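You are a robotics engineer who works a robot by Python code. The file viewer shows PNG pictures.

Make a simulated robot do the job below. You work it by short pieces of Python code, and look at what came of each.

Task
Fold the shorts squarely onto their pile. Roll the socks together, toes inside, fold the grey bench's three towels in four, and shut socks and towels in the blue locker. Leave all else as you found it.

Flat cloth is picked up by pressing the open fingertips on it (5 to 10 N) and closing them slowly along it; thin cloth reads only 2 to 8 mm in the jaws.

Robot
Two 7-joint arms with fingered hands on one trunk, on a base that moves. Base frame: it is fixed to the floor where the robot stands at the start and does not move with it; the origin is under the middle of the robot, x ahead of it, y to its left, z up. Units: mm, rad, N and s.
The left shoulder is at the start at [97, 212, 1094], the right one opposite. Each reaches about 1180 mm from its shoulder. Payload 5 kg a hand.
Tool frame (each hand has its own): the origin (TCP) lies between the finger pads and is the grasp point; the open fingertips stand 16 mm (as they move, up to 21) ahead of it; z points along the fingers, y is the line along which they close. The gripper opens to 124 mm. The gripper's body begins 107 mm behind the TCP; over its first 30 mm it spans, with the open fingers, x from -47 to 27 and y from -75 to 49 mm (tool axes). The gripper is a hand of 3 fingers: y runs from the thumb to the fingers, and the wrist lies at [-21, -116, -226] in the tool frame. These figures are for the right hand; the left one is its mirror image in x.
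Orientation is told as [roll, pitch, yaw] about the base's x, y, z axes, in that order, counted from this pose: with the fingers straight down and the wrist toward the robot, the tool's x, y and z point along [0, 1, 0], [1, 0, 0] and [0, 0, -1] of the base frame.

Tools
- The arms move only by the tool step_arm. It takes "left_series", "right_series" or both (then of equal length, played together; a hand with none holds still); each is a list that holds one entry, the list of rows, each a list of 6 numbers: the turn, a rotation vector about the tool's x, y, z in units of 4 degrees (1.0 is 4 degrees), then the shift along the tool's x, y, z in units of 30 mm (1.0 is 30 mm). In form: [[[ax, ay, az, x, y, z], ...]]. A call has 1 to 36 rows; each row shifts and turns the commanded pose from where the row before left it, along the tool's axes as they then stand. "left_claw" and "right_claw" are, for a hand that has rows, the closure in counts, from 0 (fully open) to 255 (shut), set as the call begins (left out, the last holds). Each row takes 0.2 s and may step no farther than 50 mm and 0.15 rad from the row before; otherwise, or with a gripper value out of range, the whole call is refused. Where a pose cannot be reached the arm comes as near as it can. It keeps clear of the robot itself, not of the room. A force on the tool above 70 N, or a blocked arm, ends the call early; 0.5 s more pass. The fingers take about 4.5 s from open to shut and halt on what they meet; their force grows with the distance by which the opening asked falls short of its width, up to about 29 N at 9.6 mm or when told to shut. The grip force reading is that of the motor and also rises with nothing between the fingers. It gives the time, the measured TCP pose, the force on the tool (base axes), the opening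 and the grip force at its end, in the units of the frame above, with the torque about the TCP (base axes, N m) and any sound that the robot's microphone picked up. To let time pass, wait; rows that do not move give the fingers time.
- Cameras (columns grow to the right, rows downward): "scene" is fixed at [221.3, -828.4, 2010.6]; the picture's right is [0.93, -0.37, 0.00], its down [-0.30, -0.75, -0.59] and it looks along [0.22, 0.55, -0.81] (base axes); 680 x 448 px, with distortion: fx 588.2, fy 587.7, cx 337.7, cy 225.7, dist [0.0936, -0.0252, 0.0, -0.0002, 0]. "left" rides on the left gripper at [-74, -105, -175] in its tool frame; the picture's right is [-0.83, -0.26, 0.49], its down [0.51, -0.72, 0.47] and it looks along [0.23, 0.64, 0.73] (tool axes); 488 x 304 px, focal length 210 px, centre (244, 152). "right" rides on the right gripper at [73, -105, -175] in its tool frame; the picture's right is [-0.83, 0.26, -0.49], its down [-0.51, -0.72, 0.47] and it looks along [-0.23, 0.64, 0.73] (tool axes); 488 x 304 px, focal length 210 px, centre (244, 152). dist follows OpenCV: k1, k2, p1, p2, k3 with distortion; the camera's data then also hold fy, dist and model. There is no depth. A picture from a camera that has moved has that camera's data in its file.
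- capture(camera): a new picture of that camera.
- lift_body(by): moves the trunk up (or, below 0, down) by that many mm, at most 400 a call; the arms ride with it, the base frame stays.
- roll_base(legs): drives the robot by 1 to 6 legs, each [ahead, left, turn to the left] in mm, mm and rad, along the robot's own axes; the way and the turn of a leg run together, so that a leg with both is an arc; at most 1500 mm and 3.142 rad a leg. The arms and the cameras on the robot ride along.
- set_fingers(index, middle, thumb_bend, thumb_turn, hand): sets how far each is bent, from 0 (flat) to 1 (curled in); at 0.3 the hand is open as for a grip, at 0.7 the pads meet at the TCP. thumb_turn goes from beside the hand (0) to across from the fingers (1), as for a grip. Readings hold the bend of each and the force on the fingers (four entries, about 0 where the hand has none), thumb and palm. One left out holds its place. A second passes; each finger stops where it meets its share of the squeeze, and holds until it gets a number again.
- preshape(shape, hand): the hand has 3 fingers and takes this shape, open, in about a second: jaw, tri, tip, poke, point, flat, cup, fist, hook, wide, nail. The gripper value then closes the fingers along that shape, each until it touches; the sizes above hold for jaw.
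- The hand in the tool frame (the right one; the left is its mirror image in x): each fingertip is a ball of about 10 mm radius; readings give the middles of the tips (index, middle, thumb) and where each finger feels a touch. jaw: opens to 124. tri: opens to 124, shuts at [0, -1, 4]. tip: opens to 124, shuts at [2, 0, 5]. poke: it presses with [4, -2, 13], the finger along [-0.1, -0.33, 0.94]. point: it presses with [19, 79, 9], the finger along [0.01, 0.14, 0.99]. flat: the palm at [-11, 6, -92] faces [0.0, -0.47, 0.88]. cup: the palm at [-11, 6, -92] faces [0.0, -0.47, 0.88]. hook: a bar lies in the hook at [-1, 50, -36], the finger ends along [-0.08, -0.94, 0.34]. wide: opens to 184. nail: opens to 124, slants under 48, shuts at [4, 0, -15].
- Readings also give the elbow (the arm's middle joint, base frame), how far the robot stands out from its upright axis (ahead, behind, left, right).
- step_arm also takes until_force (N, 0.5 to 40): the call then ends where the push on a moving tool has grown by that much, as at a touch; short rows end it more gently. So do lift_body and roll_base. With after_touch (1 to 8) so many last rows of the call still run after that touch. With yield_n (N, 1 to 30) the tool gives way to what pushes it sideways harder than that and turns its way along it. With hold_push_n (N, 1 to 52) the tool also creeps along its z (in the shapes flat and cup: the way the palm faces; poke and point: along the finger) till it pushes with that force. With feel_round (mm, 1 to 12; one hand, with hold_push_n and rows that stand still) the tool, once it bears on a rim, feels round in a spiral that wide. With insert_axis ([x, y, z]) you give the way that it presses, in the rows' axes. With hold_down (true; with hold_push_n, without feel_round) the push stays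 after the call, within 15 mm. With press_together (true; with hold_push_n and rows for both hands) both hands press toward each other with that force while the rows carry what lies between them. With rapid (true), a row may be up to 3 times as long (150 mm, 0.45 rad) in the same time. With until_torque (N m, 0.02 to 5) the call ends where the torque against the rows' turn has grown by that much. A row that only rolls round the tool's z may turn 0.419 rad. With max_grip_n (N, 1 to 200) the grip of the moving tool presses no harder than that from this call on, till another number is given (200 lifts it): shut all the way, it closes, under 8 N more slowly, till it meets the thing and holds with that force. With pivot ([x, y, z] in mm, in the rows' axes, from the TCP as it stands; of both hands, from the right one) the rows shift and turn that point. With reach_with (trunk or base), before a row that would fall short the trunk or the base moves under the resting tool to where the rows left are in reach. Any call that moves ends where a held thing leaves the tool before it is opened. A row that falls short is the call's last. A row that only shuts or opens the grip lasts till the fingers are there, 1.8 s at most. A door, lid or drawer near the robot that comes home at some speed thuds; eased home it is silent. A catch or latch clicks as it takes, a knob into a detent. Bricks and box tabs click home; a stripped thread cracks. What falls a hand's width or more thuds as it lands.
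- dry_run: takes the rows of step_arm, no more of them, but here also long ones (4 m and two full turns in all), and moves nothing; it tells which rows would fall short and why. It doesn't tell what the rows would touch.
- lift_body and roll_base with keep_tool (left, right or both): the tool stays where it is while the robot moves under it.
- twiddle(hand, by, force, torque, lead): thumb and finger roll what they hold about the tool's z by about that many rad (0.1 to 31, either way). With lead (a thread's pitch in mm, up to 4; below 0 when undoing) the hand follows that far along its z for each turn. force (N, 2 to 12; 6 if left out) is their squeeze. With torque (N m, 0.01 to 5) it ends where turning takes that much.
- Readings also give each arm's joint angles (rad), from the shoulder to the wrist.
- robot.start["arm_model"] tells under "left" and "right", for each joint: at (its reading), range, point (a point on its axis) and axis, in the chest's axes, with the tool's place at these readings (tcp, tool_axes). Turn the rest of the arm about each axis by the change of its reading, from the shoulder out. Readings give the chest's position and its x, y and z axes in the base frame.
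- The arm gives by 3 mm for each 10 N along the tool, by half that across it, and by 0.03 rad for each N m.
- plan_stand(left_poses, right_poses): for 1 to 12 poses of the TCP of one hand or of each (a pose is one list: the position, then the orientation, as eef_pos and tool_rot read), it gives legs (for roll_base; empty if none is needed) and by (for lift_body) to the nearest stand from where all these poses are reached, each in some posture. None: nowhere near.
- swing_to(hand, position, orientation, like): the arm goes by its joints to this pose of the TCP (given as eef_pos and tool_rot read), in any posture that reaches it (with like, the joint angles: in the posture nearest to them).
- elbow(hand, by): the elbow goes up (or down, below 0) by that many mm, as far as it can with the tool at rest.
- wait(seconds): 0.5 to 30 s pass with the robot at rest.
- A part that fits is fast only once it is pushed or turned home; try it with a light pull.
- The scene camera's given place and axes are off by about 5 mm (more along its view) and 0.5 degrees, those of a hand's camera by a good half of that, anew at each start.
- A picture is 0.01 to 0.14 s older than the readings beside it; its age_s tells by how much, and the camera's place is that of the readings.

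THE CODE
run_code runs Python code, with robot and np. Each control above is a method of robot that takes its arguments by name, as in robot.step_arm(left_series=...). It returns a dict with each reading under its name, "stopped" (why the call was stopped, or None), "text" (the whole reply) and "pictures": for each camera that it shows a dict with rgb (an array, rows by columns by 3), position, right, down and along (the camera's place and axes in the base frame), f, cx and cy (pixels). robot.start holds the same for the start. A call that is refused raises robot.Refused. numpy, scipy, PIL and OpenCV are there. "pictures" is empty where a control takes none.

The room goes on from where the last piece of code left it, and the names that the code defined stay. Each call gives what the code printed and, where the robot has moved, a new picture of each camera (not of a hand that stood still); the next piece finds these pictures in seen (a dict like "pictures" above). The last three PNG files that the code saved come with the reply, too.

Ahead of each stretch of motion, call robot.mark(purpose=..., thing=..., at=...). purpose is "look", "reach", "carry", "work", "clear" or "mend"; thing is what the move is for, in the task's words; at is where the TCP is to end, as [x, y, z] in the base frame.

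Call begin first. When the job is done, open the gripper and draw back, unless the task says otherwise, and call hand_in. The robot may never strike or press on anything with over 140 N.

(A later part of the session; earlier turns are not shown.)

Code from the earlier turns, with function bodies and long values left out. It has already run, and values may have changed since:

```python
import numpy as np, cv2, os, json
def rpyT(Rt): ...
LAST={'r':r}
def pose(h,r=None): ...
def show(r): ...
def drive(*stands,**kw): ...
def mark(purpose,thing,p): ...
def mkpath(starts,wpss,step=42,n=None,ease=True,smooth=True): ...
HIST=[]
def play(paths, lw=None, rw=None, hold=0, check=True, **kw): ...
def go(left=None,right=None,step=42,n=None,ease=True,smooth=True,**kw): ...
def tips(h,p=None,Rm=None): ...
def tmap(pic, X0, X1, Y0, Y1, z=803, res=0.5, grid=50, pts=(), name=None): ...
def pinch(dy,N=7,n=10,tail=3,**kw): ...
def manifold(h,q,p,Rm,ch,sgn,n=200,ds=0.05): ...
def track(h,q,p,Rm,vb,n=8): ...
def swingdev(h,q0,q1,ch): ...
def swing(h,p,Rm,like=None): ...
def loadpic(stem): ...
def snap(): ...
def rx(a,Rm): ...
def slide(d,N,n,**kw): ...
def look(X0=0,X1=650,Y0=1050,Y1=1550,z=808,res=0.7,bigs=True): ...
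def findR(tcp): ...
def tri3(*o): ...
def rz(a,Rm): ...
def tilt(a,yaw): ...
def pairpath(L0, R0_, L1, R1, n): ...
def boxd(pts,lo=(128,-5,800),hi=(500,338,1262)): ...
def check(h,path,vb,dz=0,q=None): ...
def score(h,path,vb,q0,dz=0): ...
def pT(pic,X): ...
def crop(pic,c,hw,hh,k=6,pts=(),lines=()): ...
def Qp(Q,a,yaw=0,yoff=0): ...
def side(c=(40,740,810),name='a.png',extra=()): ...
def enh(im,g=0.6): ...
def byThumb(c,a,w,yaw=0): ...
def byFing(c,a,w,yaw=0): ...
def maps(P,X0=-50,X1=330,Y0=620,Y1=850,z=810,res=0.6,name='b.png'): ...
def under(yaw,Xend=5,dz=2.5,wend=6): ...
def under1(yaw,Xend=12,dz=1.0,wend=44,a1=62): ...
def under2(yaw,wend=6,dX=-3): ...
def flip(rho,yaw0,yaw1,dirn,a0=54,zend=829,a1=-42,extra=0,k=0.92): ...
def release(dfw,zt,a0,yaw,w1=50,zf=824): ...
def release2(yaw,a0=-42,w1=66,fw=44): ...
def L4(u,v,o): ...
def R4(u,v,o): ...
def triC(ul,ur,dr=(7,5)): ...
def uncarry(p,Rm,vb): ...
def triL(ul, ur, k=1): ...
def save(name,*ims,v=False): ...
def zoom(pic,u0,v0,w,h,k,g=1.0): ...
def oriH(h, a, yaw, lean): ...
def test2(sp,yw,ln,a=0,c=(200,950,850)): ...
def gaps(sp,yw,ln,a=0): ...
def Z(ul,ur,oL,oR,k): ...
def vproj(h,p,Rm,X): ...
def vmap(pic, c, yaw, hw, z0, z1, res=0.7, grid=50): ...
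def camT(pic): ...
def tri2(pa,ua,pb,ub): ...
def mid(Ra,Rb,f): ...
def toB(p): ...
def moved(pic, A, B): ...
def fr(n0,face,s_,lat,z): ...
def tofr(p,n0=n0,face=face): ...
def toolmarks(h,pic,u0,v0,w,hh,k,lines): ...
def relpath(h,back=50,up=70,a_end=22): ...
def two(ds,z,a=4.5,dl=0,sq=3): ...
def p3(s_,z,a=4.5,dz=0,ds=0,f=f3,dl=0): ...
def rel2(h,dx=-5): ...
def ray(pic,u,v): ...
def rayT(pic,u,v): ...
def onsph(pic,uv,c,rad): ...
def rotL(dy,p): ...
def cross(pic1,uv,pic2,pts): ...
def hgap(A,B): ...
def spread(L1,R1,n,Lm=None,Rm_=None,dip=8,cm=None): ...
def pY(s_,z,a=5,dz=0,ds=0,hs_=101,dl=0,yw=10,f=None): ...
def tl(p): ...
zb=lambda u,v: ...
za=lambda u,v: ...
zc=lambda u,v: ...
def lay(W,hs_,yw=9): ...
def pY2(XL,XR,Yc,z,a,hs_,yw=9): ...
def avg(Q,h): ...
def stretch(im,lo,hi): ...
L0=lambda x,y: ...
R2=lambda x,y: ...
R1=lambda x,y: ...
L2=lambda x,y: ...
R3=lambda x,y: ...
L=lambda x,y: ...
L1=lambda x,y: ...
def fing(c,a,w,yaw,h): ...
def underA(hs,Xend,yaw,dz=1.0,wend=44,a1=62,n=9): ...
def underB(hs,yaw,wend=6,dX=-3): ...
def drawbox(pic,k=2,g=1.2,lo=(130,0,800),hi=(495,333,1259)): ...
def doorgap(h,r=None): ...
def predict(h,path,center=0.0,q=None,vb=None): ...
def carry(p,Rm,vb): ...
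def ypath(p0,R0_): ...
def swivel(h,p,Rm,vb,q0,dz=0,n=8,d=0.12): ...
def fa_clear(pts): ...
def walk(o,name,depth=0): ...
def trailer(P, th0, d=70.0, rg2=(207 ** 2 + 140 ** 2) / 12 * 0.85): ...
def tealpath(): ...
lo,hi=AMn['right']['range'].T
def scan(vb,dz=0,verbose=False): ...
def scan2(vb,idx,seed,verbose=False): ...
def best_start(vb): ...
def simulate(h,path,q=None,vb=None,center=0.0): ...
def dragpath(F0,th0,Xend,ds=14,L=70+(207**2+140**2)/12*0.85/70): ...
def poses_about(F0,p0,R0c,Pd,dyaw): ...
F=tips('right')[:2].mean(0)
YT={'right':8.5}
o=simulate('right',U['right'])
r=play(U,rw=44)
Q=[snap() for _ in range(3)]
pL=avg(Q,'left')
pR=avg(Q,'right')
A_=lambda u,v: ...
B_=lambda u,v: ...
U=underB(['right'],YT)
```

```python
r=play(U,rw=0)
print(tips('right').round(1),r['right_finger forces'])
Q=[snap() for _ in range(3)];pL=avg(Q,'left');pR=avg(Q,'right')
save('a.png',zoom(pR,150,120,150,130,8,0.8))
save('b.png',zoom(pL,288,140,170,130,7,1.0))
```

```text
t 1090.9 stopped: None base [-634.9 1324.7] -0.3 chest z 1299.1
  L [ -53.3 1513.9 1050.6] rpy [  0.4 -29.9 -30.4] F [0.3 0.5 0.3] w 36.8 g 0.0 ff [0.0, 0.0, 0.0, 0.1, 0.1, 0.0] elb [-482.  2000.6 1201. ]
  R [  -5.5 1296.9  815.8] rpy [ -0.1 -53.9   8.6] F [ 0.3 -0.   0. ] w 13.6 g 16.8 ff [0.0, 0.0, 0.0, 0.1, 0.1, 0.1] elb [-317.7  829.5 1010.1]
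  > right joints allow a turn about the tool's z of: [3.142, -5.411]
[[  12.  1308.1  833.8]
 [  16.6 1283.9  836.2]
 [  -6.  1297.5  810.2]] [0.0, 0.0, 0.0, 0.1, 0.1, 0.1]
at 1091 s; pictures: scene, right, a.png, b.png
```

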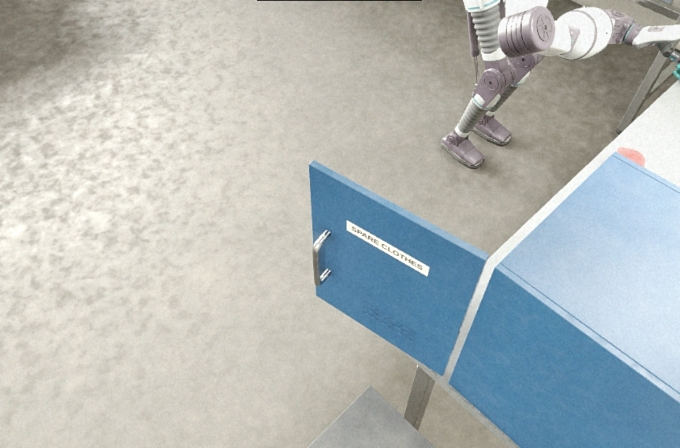

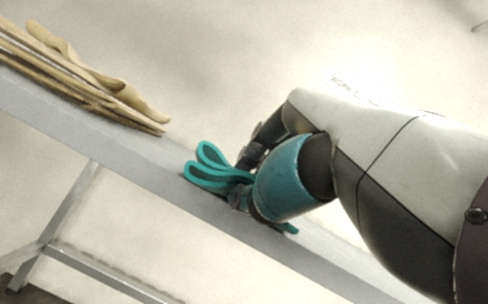

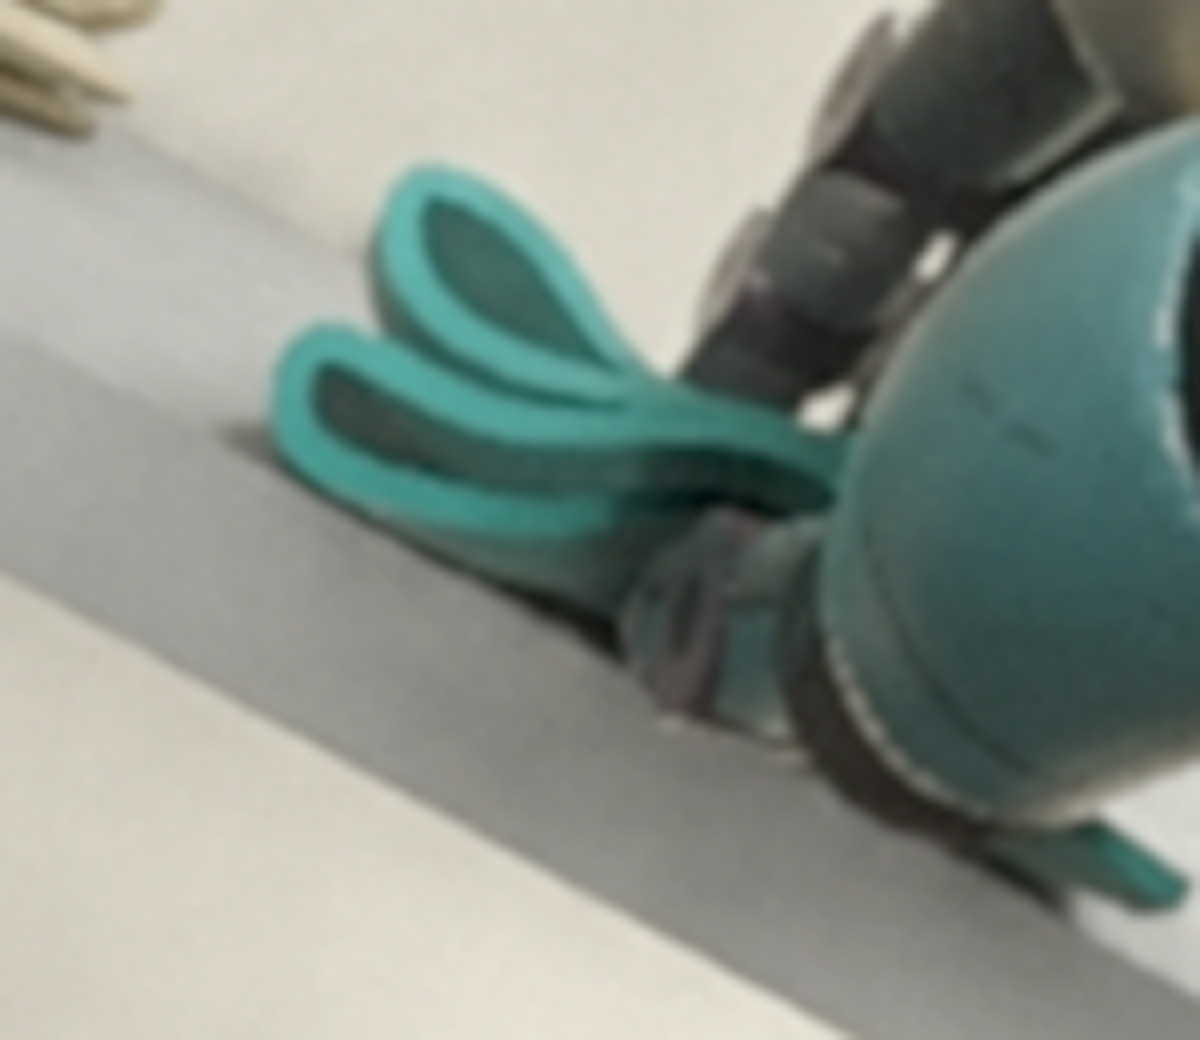

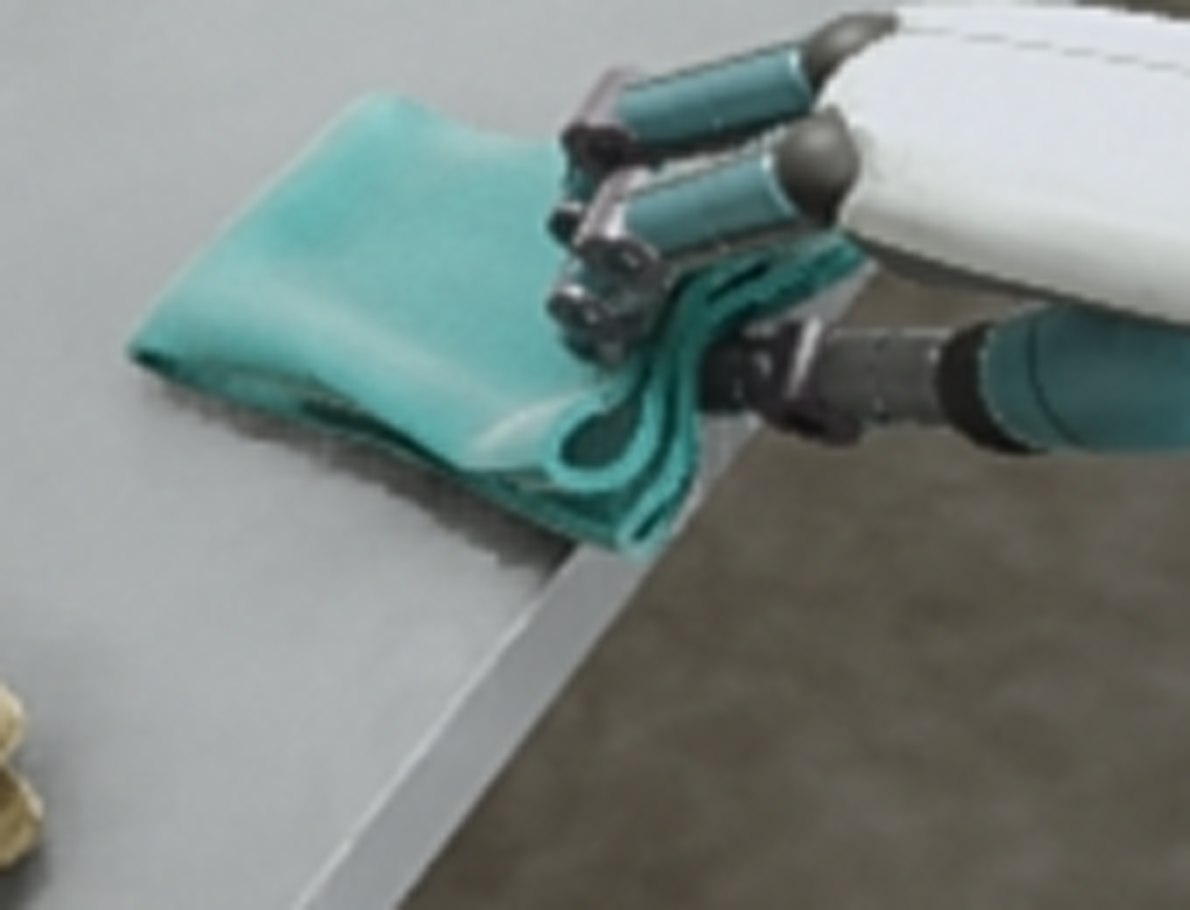

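```python
print(LAST['r']['right_fingertips'],LAST['r']['right_bend'])
r=show(robot.wait(seconds=0.6))
print(r['right_fingertips'],r['right_bend'],tips('right').round(1))
Q=[snap() for _ in range(3)];pL=avg(Q,'left');pR=avg(Q,'right')
save('a.png',zoom(pR,150,120,150,130,8,0.8))
save('b.png',zoom(pL,338,150,100,90,12,0.9))
```

```text
[[8.4, 25.7, 4.7], [-16.2, 28.2, 4.1], [0.6, -4.8, 3.0]] [0.6, 0.59, 0.73, 1.0]
t 1091.8 stopped: None base [-634.9 1324.7] -0.3 chest z 1299.1
  L [ -53.3 1513.9 1050.5] rpy [  0.4 -29.9 -30.4] F [0.5 0.6 0.4] w 36.8 g 0.1 ff [0.0, 0.0, 0.0, 0.1, 0.1, 0.1] elb [-482.  2000.6 1201. ]
  R [  -5.2 1296.9  815.9] rpy [ -0.1 -54.    8.5] F [ 0.5 -0.   0.2] w 12.8 g 23.4 ff [0.0, 0.1, 0.1, 0.0, 0.0, 0.1] elb [-317.7  829.5 1010.1]
[[9.2, 22.4, 5.8], [-15.6, 25.0, 3.5], [1.1, -3.3, 1.5]] [0.61, 0.61, 0.71, 1.0] [[  11.1 1308.6  830.6]
 [  14.4 1284.1  834.1]
 [  -6.1 1297.9  812.3]]
at 1092 s; pictures: scene, a.png, b.png
```

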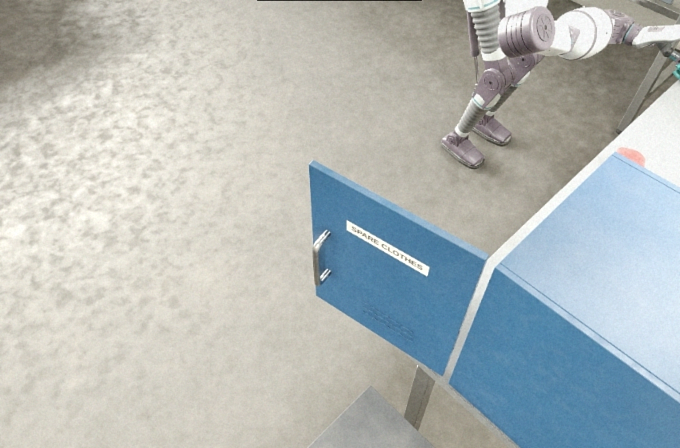

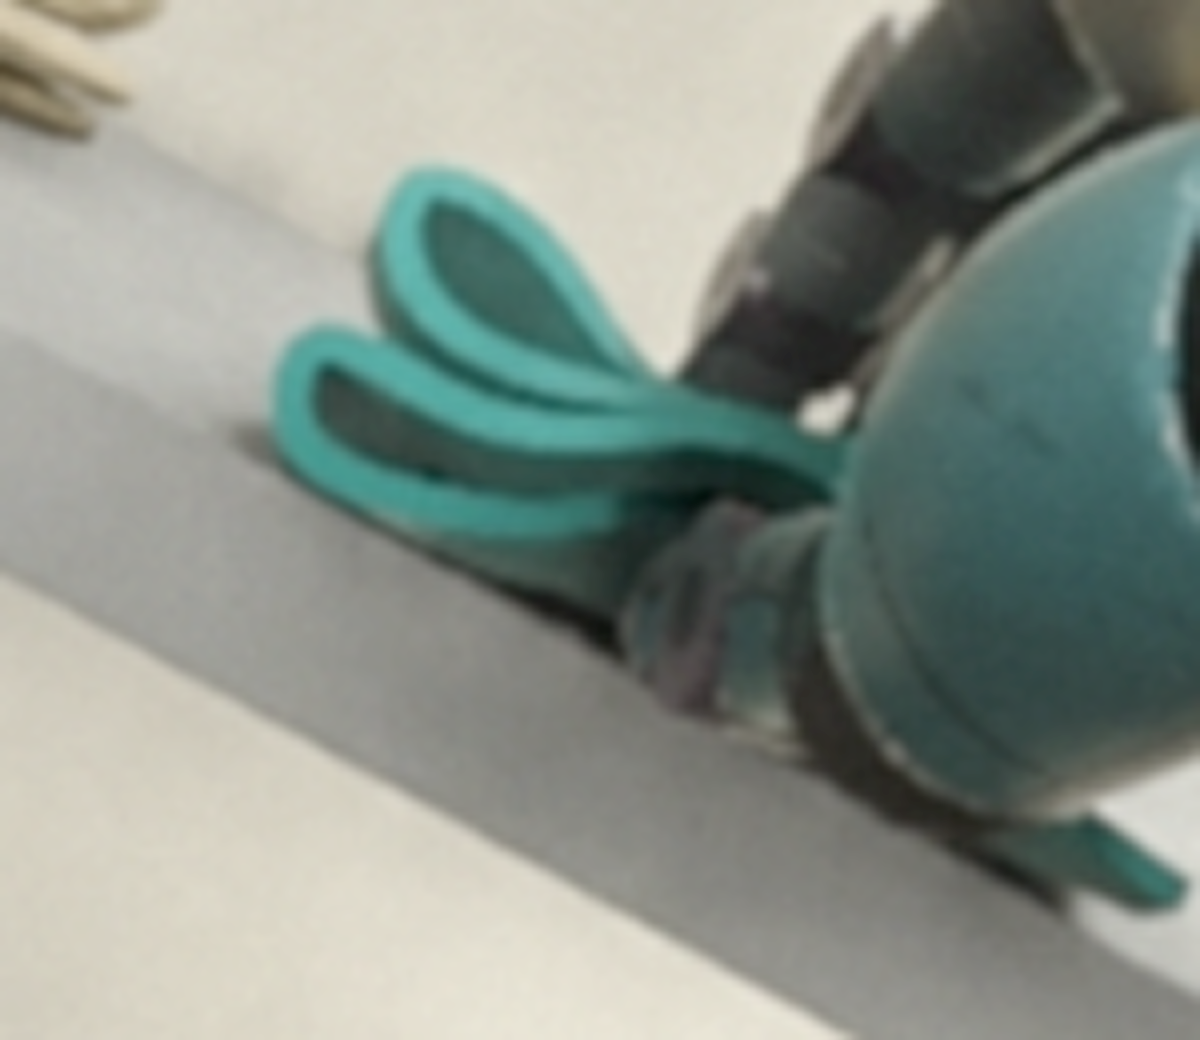

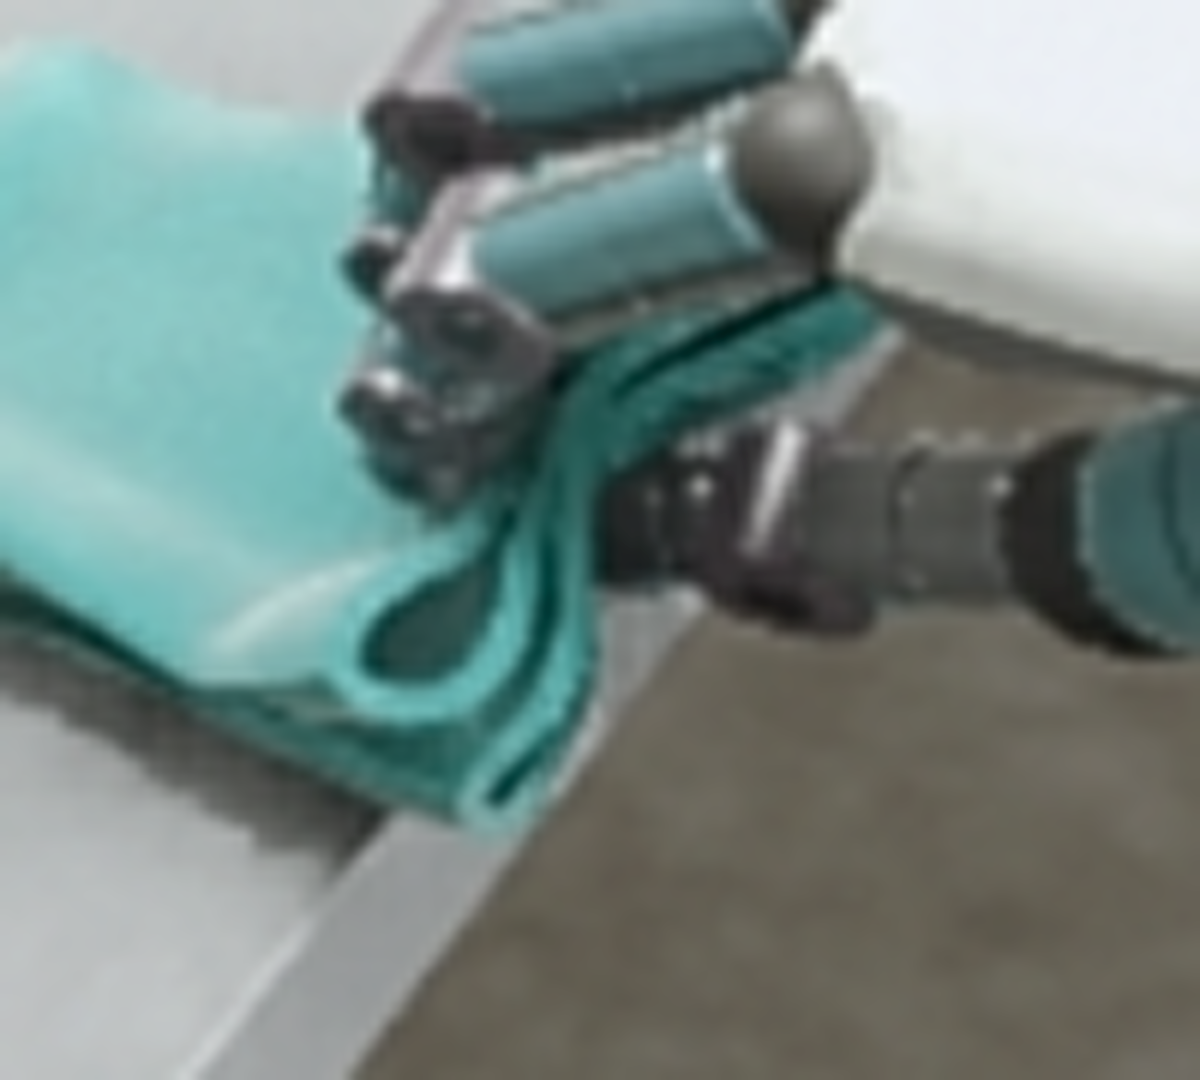

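```python
p,Rm=pose('right');y=8.5
mark('carry','teal towel',(310,245,872))
r=go(right=[(p+[-2,0,12],tilt(55,y)),(p+[6,0,70],tilt(60,y))],n=7)
print(r['right_fingertips'])
Q=[snap() for _ in range(3)];pL=avg(Q,'left');pR=avg(Q,'right')
save('a.png',zoom(pR,130,120,190,160,7,0.8))
save('b.png',zoom(pL,308,120,160,130,8,0.9))
```

```text
t 1093.7 stopped: None base [-634.9 1324.7] -0.3 chest z 1299.5
  L [ -53.4 1514.  1050.4] rpy [  0.4 -29.9 -30.4] F [0.1 0.5 0.4] w 36.8 g 0.0 ff [0.0, 0.0, 0.0, 0.1, 0.1, 0.0] elb [-482.3 1999.8 1201.1]
  R [   1. 1297.  886.] rpy [ -0.  -60.1   8.8] F [ 0.7  0.  -0.5] w 11.4 g 29.8 ff [0.1, 0.0, 0.0, 0.0, 0.0, 0.1] elb [-313.8  818.3 1027. ]
  > right joints allow a turn about the tool's z of: [3.142, -5.061]
[[9.2, 22.4, 5.8], [-16.3, 24.7, 3.4], [1.4, -1.7, 2.3]]
at 1094 s; pictures: scene, right, a.png, b.png
```

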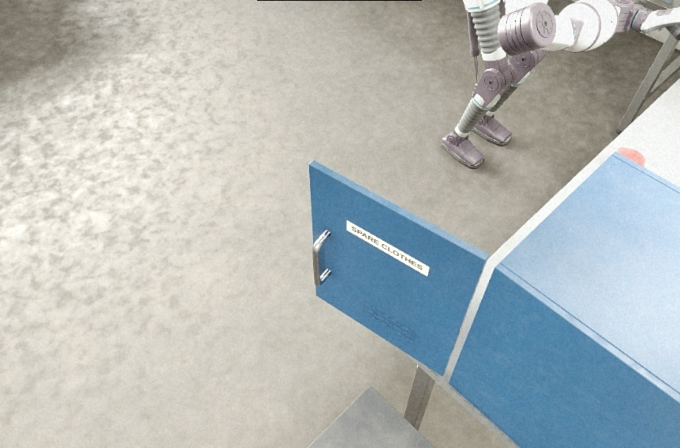

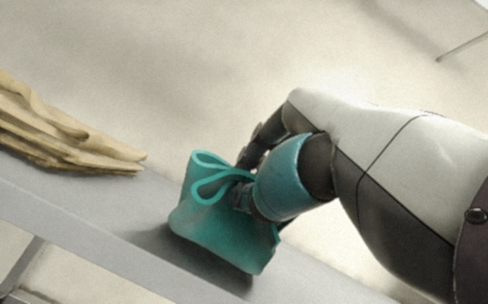

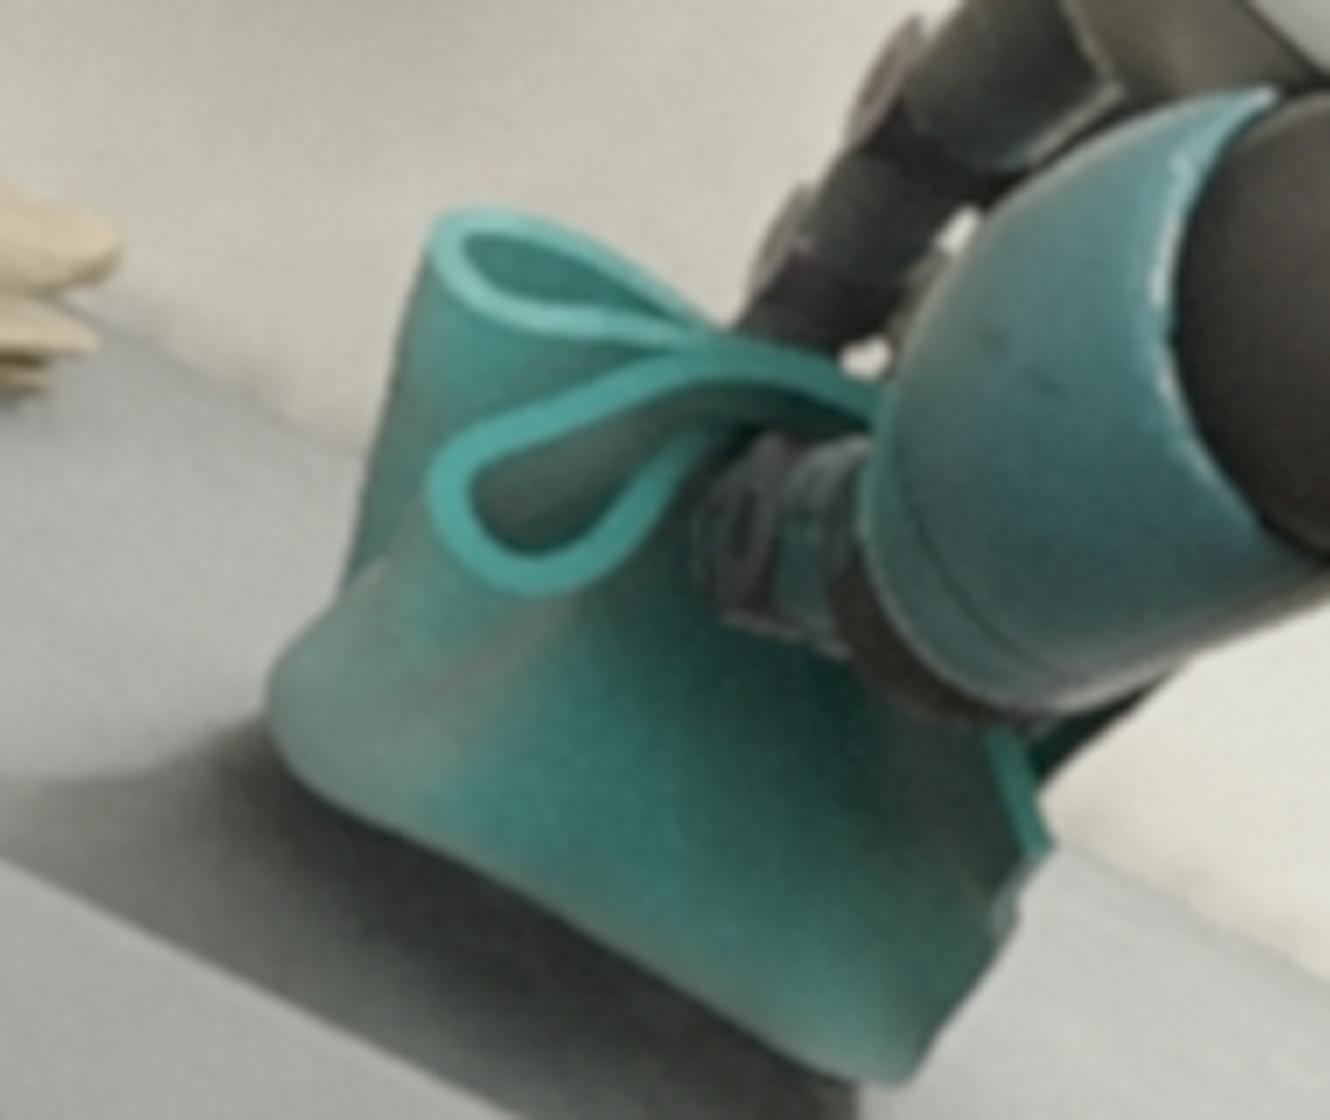

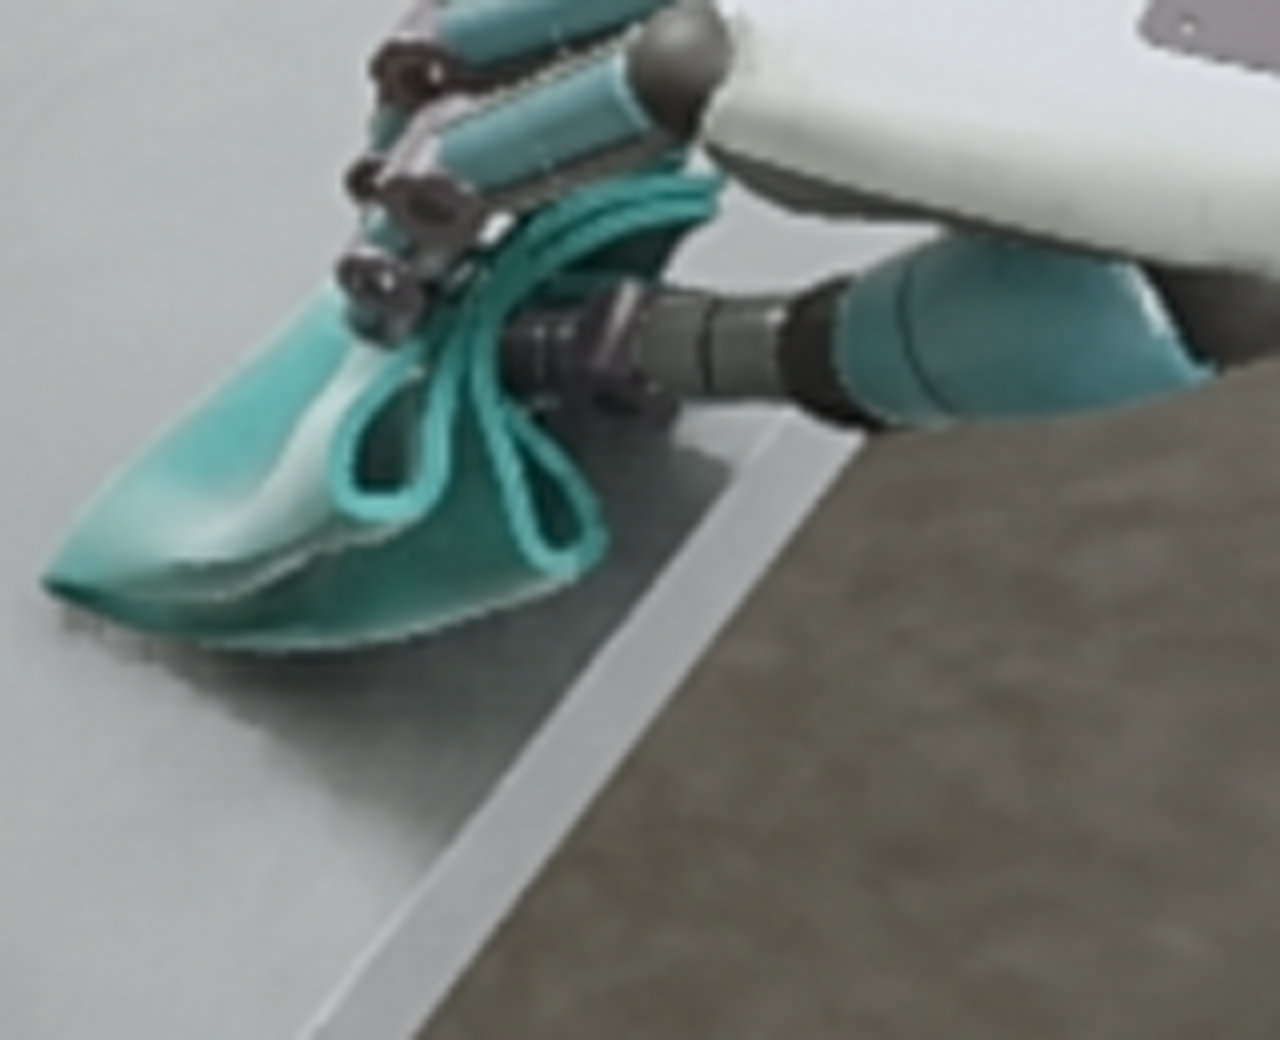

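```python
p,Rm=pose('right')
wp=[(np.array([12,1292,990.]),tilt(65,8.5)),(np.array([-20,1215,1062.]),tilt(68,12))]
r=go(right=wp,step=32)
print(r['right_joint angles'])
Q=[snap() for _ in range(3)];pL=avg(Q,'left');pR=avg(Q,'right')
save('a.png',zoom(pR,100,120,220,184,6,0.8))
save('b.png',zoom(pL,260,0,228,230,5,0.9))
VC=(-560,620,-12)
s=carry(*pose('right'),VC);print(s[0],rpyT(s[1]))
wp2=[((30,290,1060),tilt(68,5)),((200,243,1055),tilt(66,8.5)),((410,243,1040),tilt(64,8.5)),((400,243,990),tilt(62,8.5)),((340,243,915),tilt(55,8.5)),((275,243,872),tilt(48,8.5))]
pa=mkpath([s],[wp2],step=70,ease=False)[0]
predict('right',pa[1::2]+pa[-1:],vb=VC)
```

```text
t 1096.2 stopped: None base [-634.9 1324.7] -0.3 chest z 1300.2
  L [ -53.4 1514.  1050.3] rpy [  0.4 -29.9 -30.4] F [0.1 0.5 0.4] w 36.8 g 0.0 ff [0.1, 0.0, 0.1, 0.0, 0.0, 0.0] elb [-482.4 1999.9 1202. ]
  R [ -19.3 1215.1 1062.6] rpy [  0.1 -67.8  11.8] F [ 0.3 -0.2 -0.1] w 11.2 g 29.5 ff [0.0, 0.1, 0.0, 0.0, 0.0, 0.0] elb [-362.8  720.7 1131.1]
  > right joints allow a turn about the tool's z of: [2.793, -4.887]
[1.328, 1.038, -1.616, 2.386, -0.981, -1.255, 1.829]
[  20.5  387.6 1062.6] [  0.1 -67.8   0.1]
[  31.  289. 1060.] [1.37, 1.26, -1.61, 2.29, -1.12, -0.99, 2.16] err 0 elb [-498.  -62. 1192.] door 206 Lwall 357 hand R/L/floor None
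[ 117.  252. 1057.] [1.44, 1.19, -1.57, 2.08, -1.11, -0.82, 2.29] err 0 elb [-461.  -56. 1189.] door 152 Lwall 288 hand R/L/floor (219, 46, 225)
[ 233.  243. 1054.] [1.51, 1.02, -1.53, 1.79, -1.12, -0.67, 2.39] err 0 elb [-381.  -28. 1171.] door 109 Lwall 199 hand R/L/floor (167, 53, 199)
[ 361.  243. 1049.] [1.56, 0.78, -1.5, 1.43, -1.21, -0.54, 2.54] err 0 elb [-285.   28. 1156.] door 106 Lwall 137 hand R/L/floor (118, 12, 175)
[ 408.  243. 1024.] [1.57, 0.68, -1.51, 1.24, -1.32, -0.5, 2.67] err 0 elb [-247.   62. 1146.] door 124 Lwall 140 hand R/L/floor (118, 12, 157)
[357. 243. 931.] [1.49, 0.73, -1.54, 1.31, -1.25, -0.5, 2.59] err 0 elb [-277.   48. 1122.] door 121 Lwall 138 hand R/L/floor (118, 12, 91)
[275. 243. 872.] [1.44, 0.85, -1.58, 1.51, -1.0, -0.48, 2.33] err 0 elb [-328.   14. 1123.] door 114 Lwall 165 hand R/L/floor (163, 51, 39)
[275. 243. 872.] [1.44, 0.85, -1.58, 1.51, -1.0, -0.48, 2.33] err 0 elb [-328.   14. 1123.] door 114 Lwall 165 hand R/L/floor (163, 51, 39)
at 1099 s; pictures: scene, right, a.png, b.png
```

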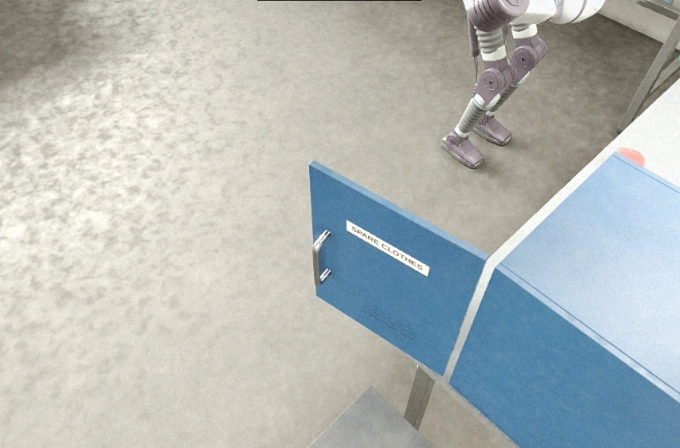

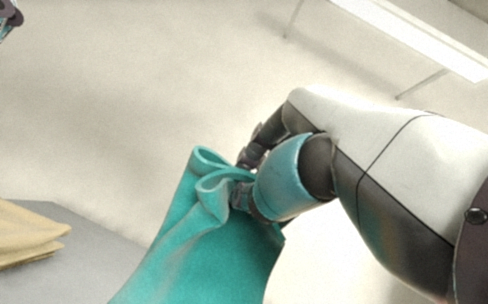

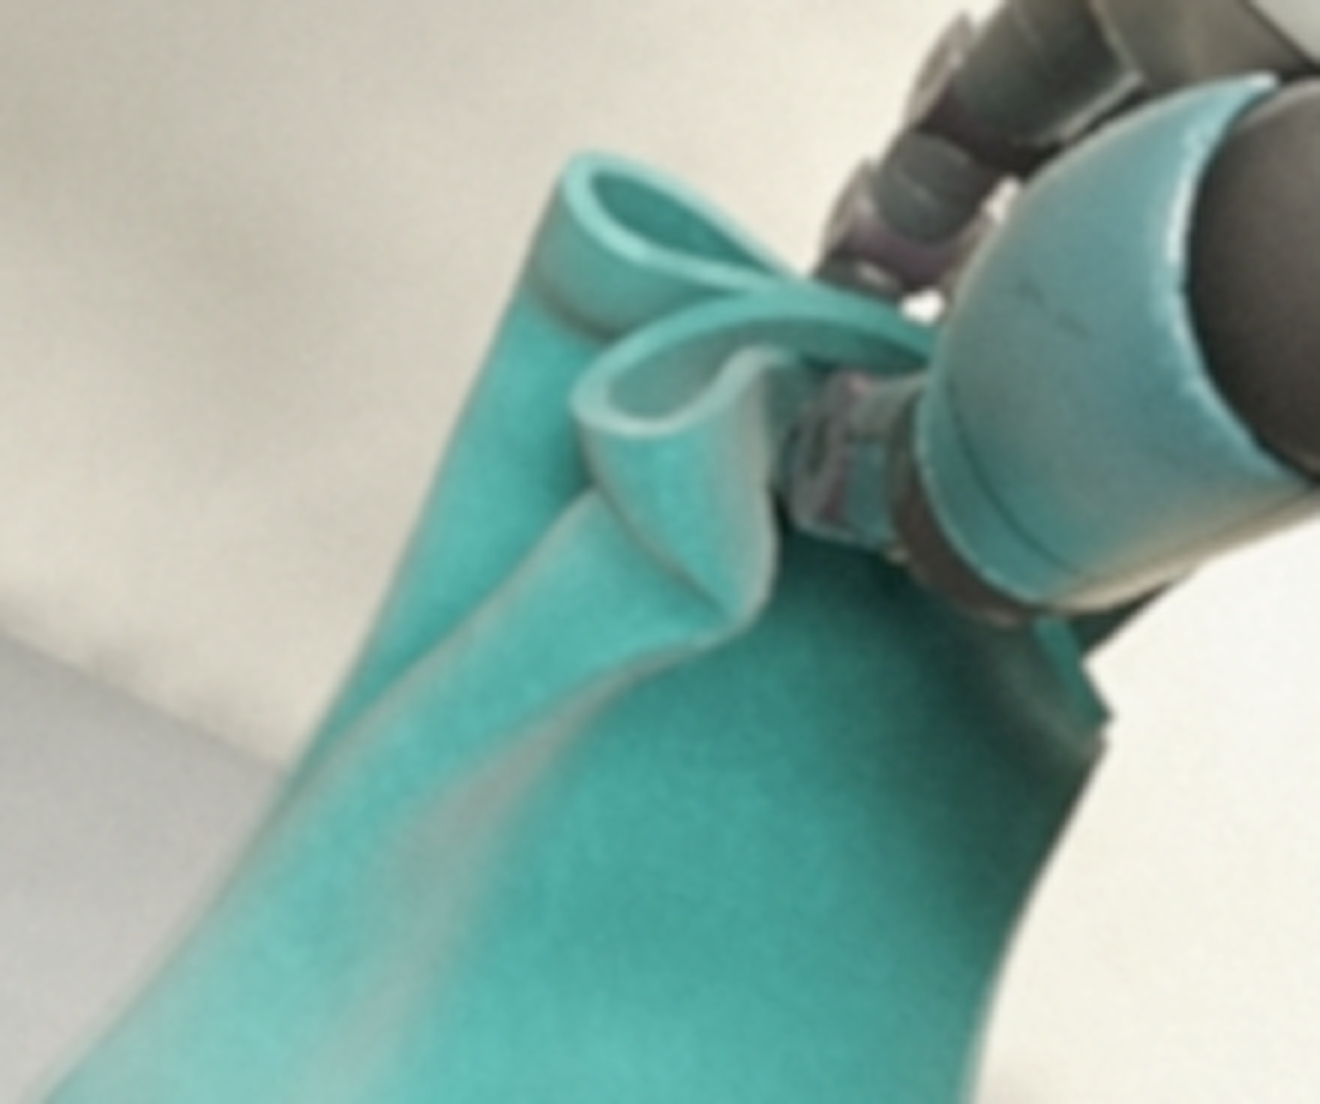

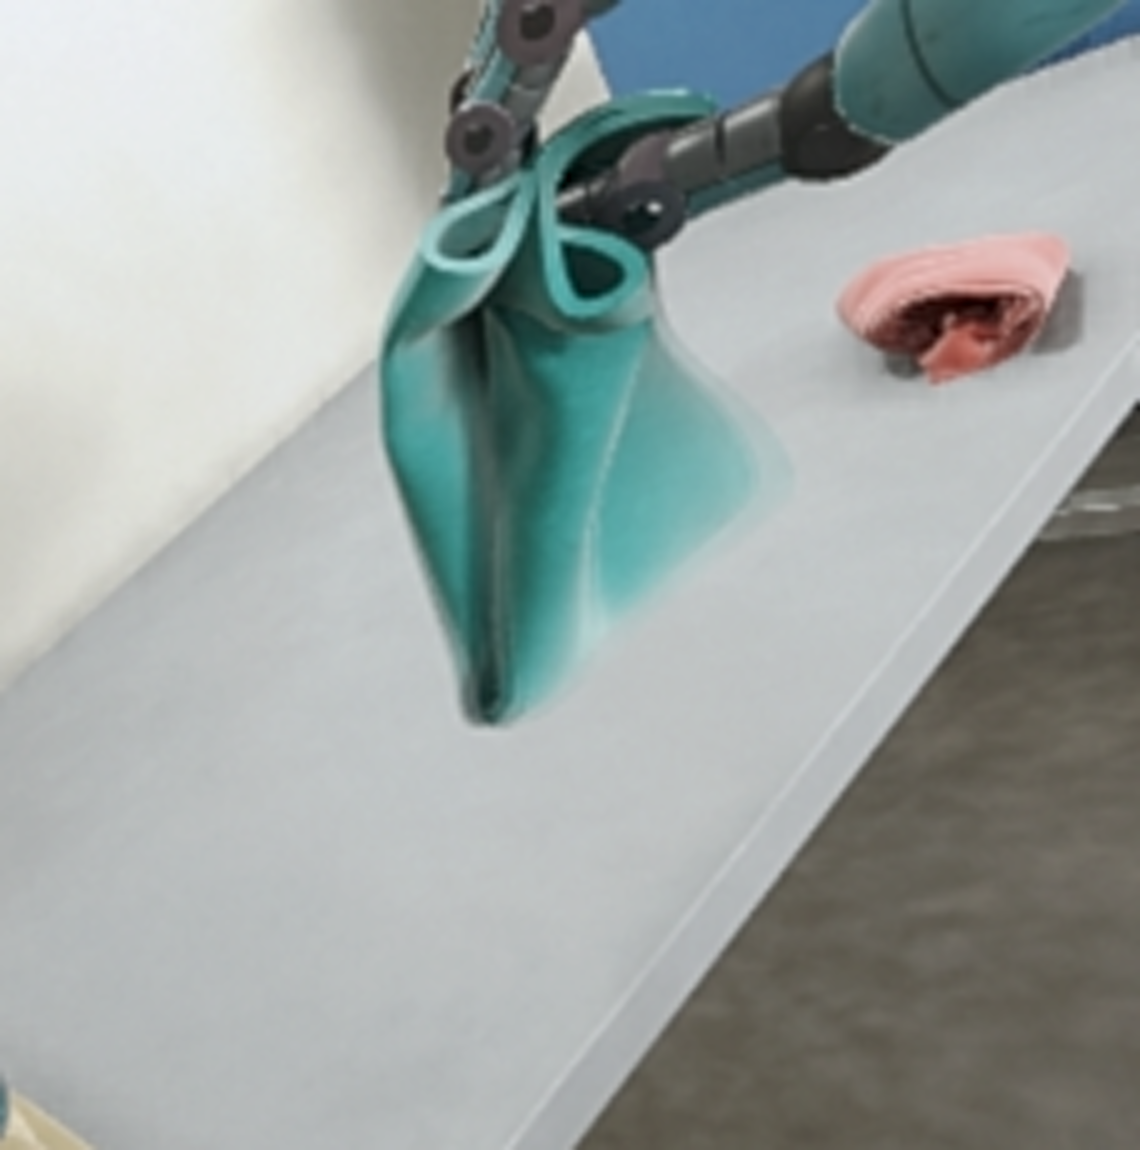

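```python
wp2=[((40,290,1062),tilt(68,5)),((200,245,1062),tilt(67,7)),((425,241,1060),tilt(66,8.5)),((405,241,1010),tilt(63,8.5)),((345,241,925),tilt(55,8.5)),((275,241,875),tilt(48,8.5))]
D_=np.array([115,5.])+(np.array([-217,-59.])-[115,5])*np.linspace(0,1,30)[:,None]
for VCt in((-560,620,-12),(-560,660,-12),(-560,690,-12),(-520,660,-12),(-600,660,-12),(-560,660,-20),(-560,660,-4)):
    s=carry(*pose('right'),VCt)
    pa=mkpath([s],[wp2],step=40,ease=False)[0];o=simulate('right',pa,vb=VCt)
    g=[np.linalg.norm(D_[:,None]-(x[2][3][:2]+(x[2][5][:2]-x[2][3][:2])*np.linspace(0,1,30)[:,None])[None],axis=2).min() for x in o]
    ge=[np.linalg.norm(D_-x[2][3][:2],axis=1).min() for x in o]
    print(VCt,s[0].round(),'forearm',round(min(g)),'elbow',round(min(ge)),'err',round(max(x[1] for x in o)),'margin',round(float(min(np.minimum(x[0]-lo,hi-x[0]).min() for x in o)),2),'Lhand',carry(*pose('left'),VCt)[0].round())
```

```text
(-560, 620, -12) [  21.  388. 1063.] forearm 101 elbow 111 err 0 margin 0.15 Lhand [  48.  687. 1050.]
(-560, 660, -12) [  21.  428. 1063.] forearm 129 elbow 142 err 0 margin 0.13 Lhand [  48.  727. 1050.]
(-560, 690, -12) [  21.  458. 1063.] forearm 150 elbow 166 err 0 margin 0.0 Lhand [  48.  757. 1050.]
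(-520, 660, -12) [  61.  428. 1063.] forearm 114 elbow 119 err 0 margin 0.12 Lhand [  88.  727. 1050.]
(-600, 660, -12) [ -19.  428. 1063.] forearm 145 elbow 165 err 3 margin 0.0 Lhand [   8.  727. 1050.]
(-560, 660, -20) [ -17.  349. 1063.] forearm 144 elbow 163 err 0 margin 0.0 Lhand [  51.  642. 1050.]
(-560, 660, -4) [  47.  511. 1063.] forearm 117 elbow 124 err 0 margin 0.12 Lhand [  33.  811. 1050.]
at 1099 s; pictures: none, as the robot has not moved
```

```python
VC=(-560,652,-12)
r=drive(VC);HIST.append(r)
import time as _t
Q=[snap() for _ in range(3)];pL=avg(Q,'left');pR=avg(Q,'right');sc=robot.capture(camera='scene')['pictures']['scene']
save('a.png',zoom(pL,0,0,488,304,3,1.0))
save('b.png',zoom(sc,440,90,200,180,6,1.0))
```

```text
t 1106.2 stopped: None base [-561.3  648.2] -11.8 chest z 1300.1
  L [  48.1  715.3 1050.3] rpy [  0.4 -29.9 -42. ] F [0.3 0.4 0.2] w 36.8 g 0.1 ff [0.0, 0.0, 0.0, 0.0, 0.0, 0.0] elb [-274.5 1278.5 1202.1]
  R [  20.7  415.5 1062.4] rpy [  0.  -67.8   0.2] F [ 0.5 -0.2 -0.3] w 11.2 g 28.9 ff [0.1, 0.0, 0.0, 0.0, 0.1, 0.1] elb [-415.7   -0.  1131.1]
at 1108 s; pictures: scene, right, left, a.png, b.png
```

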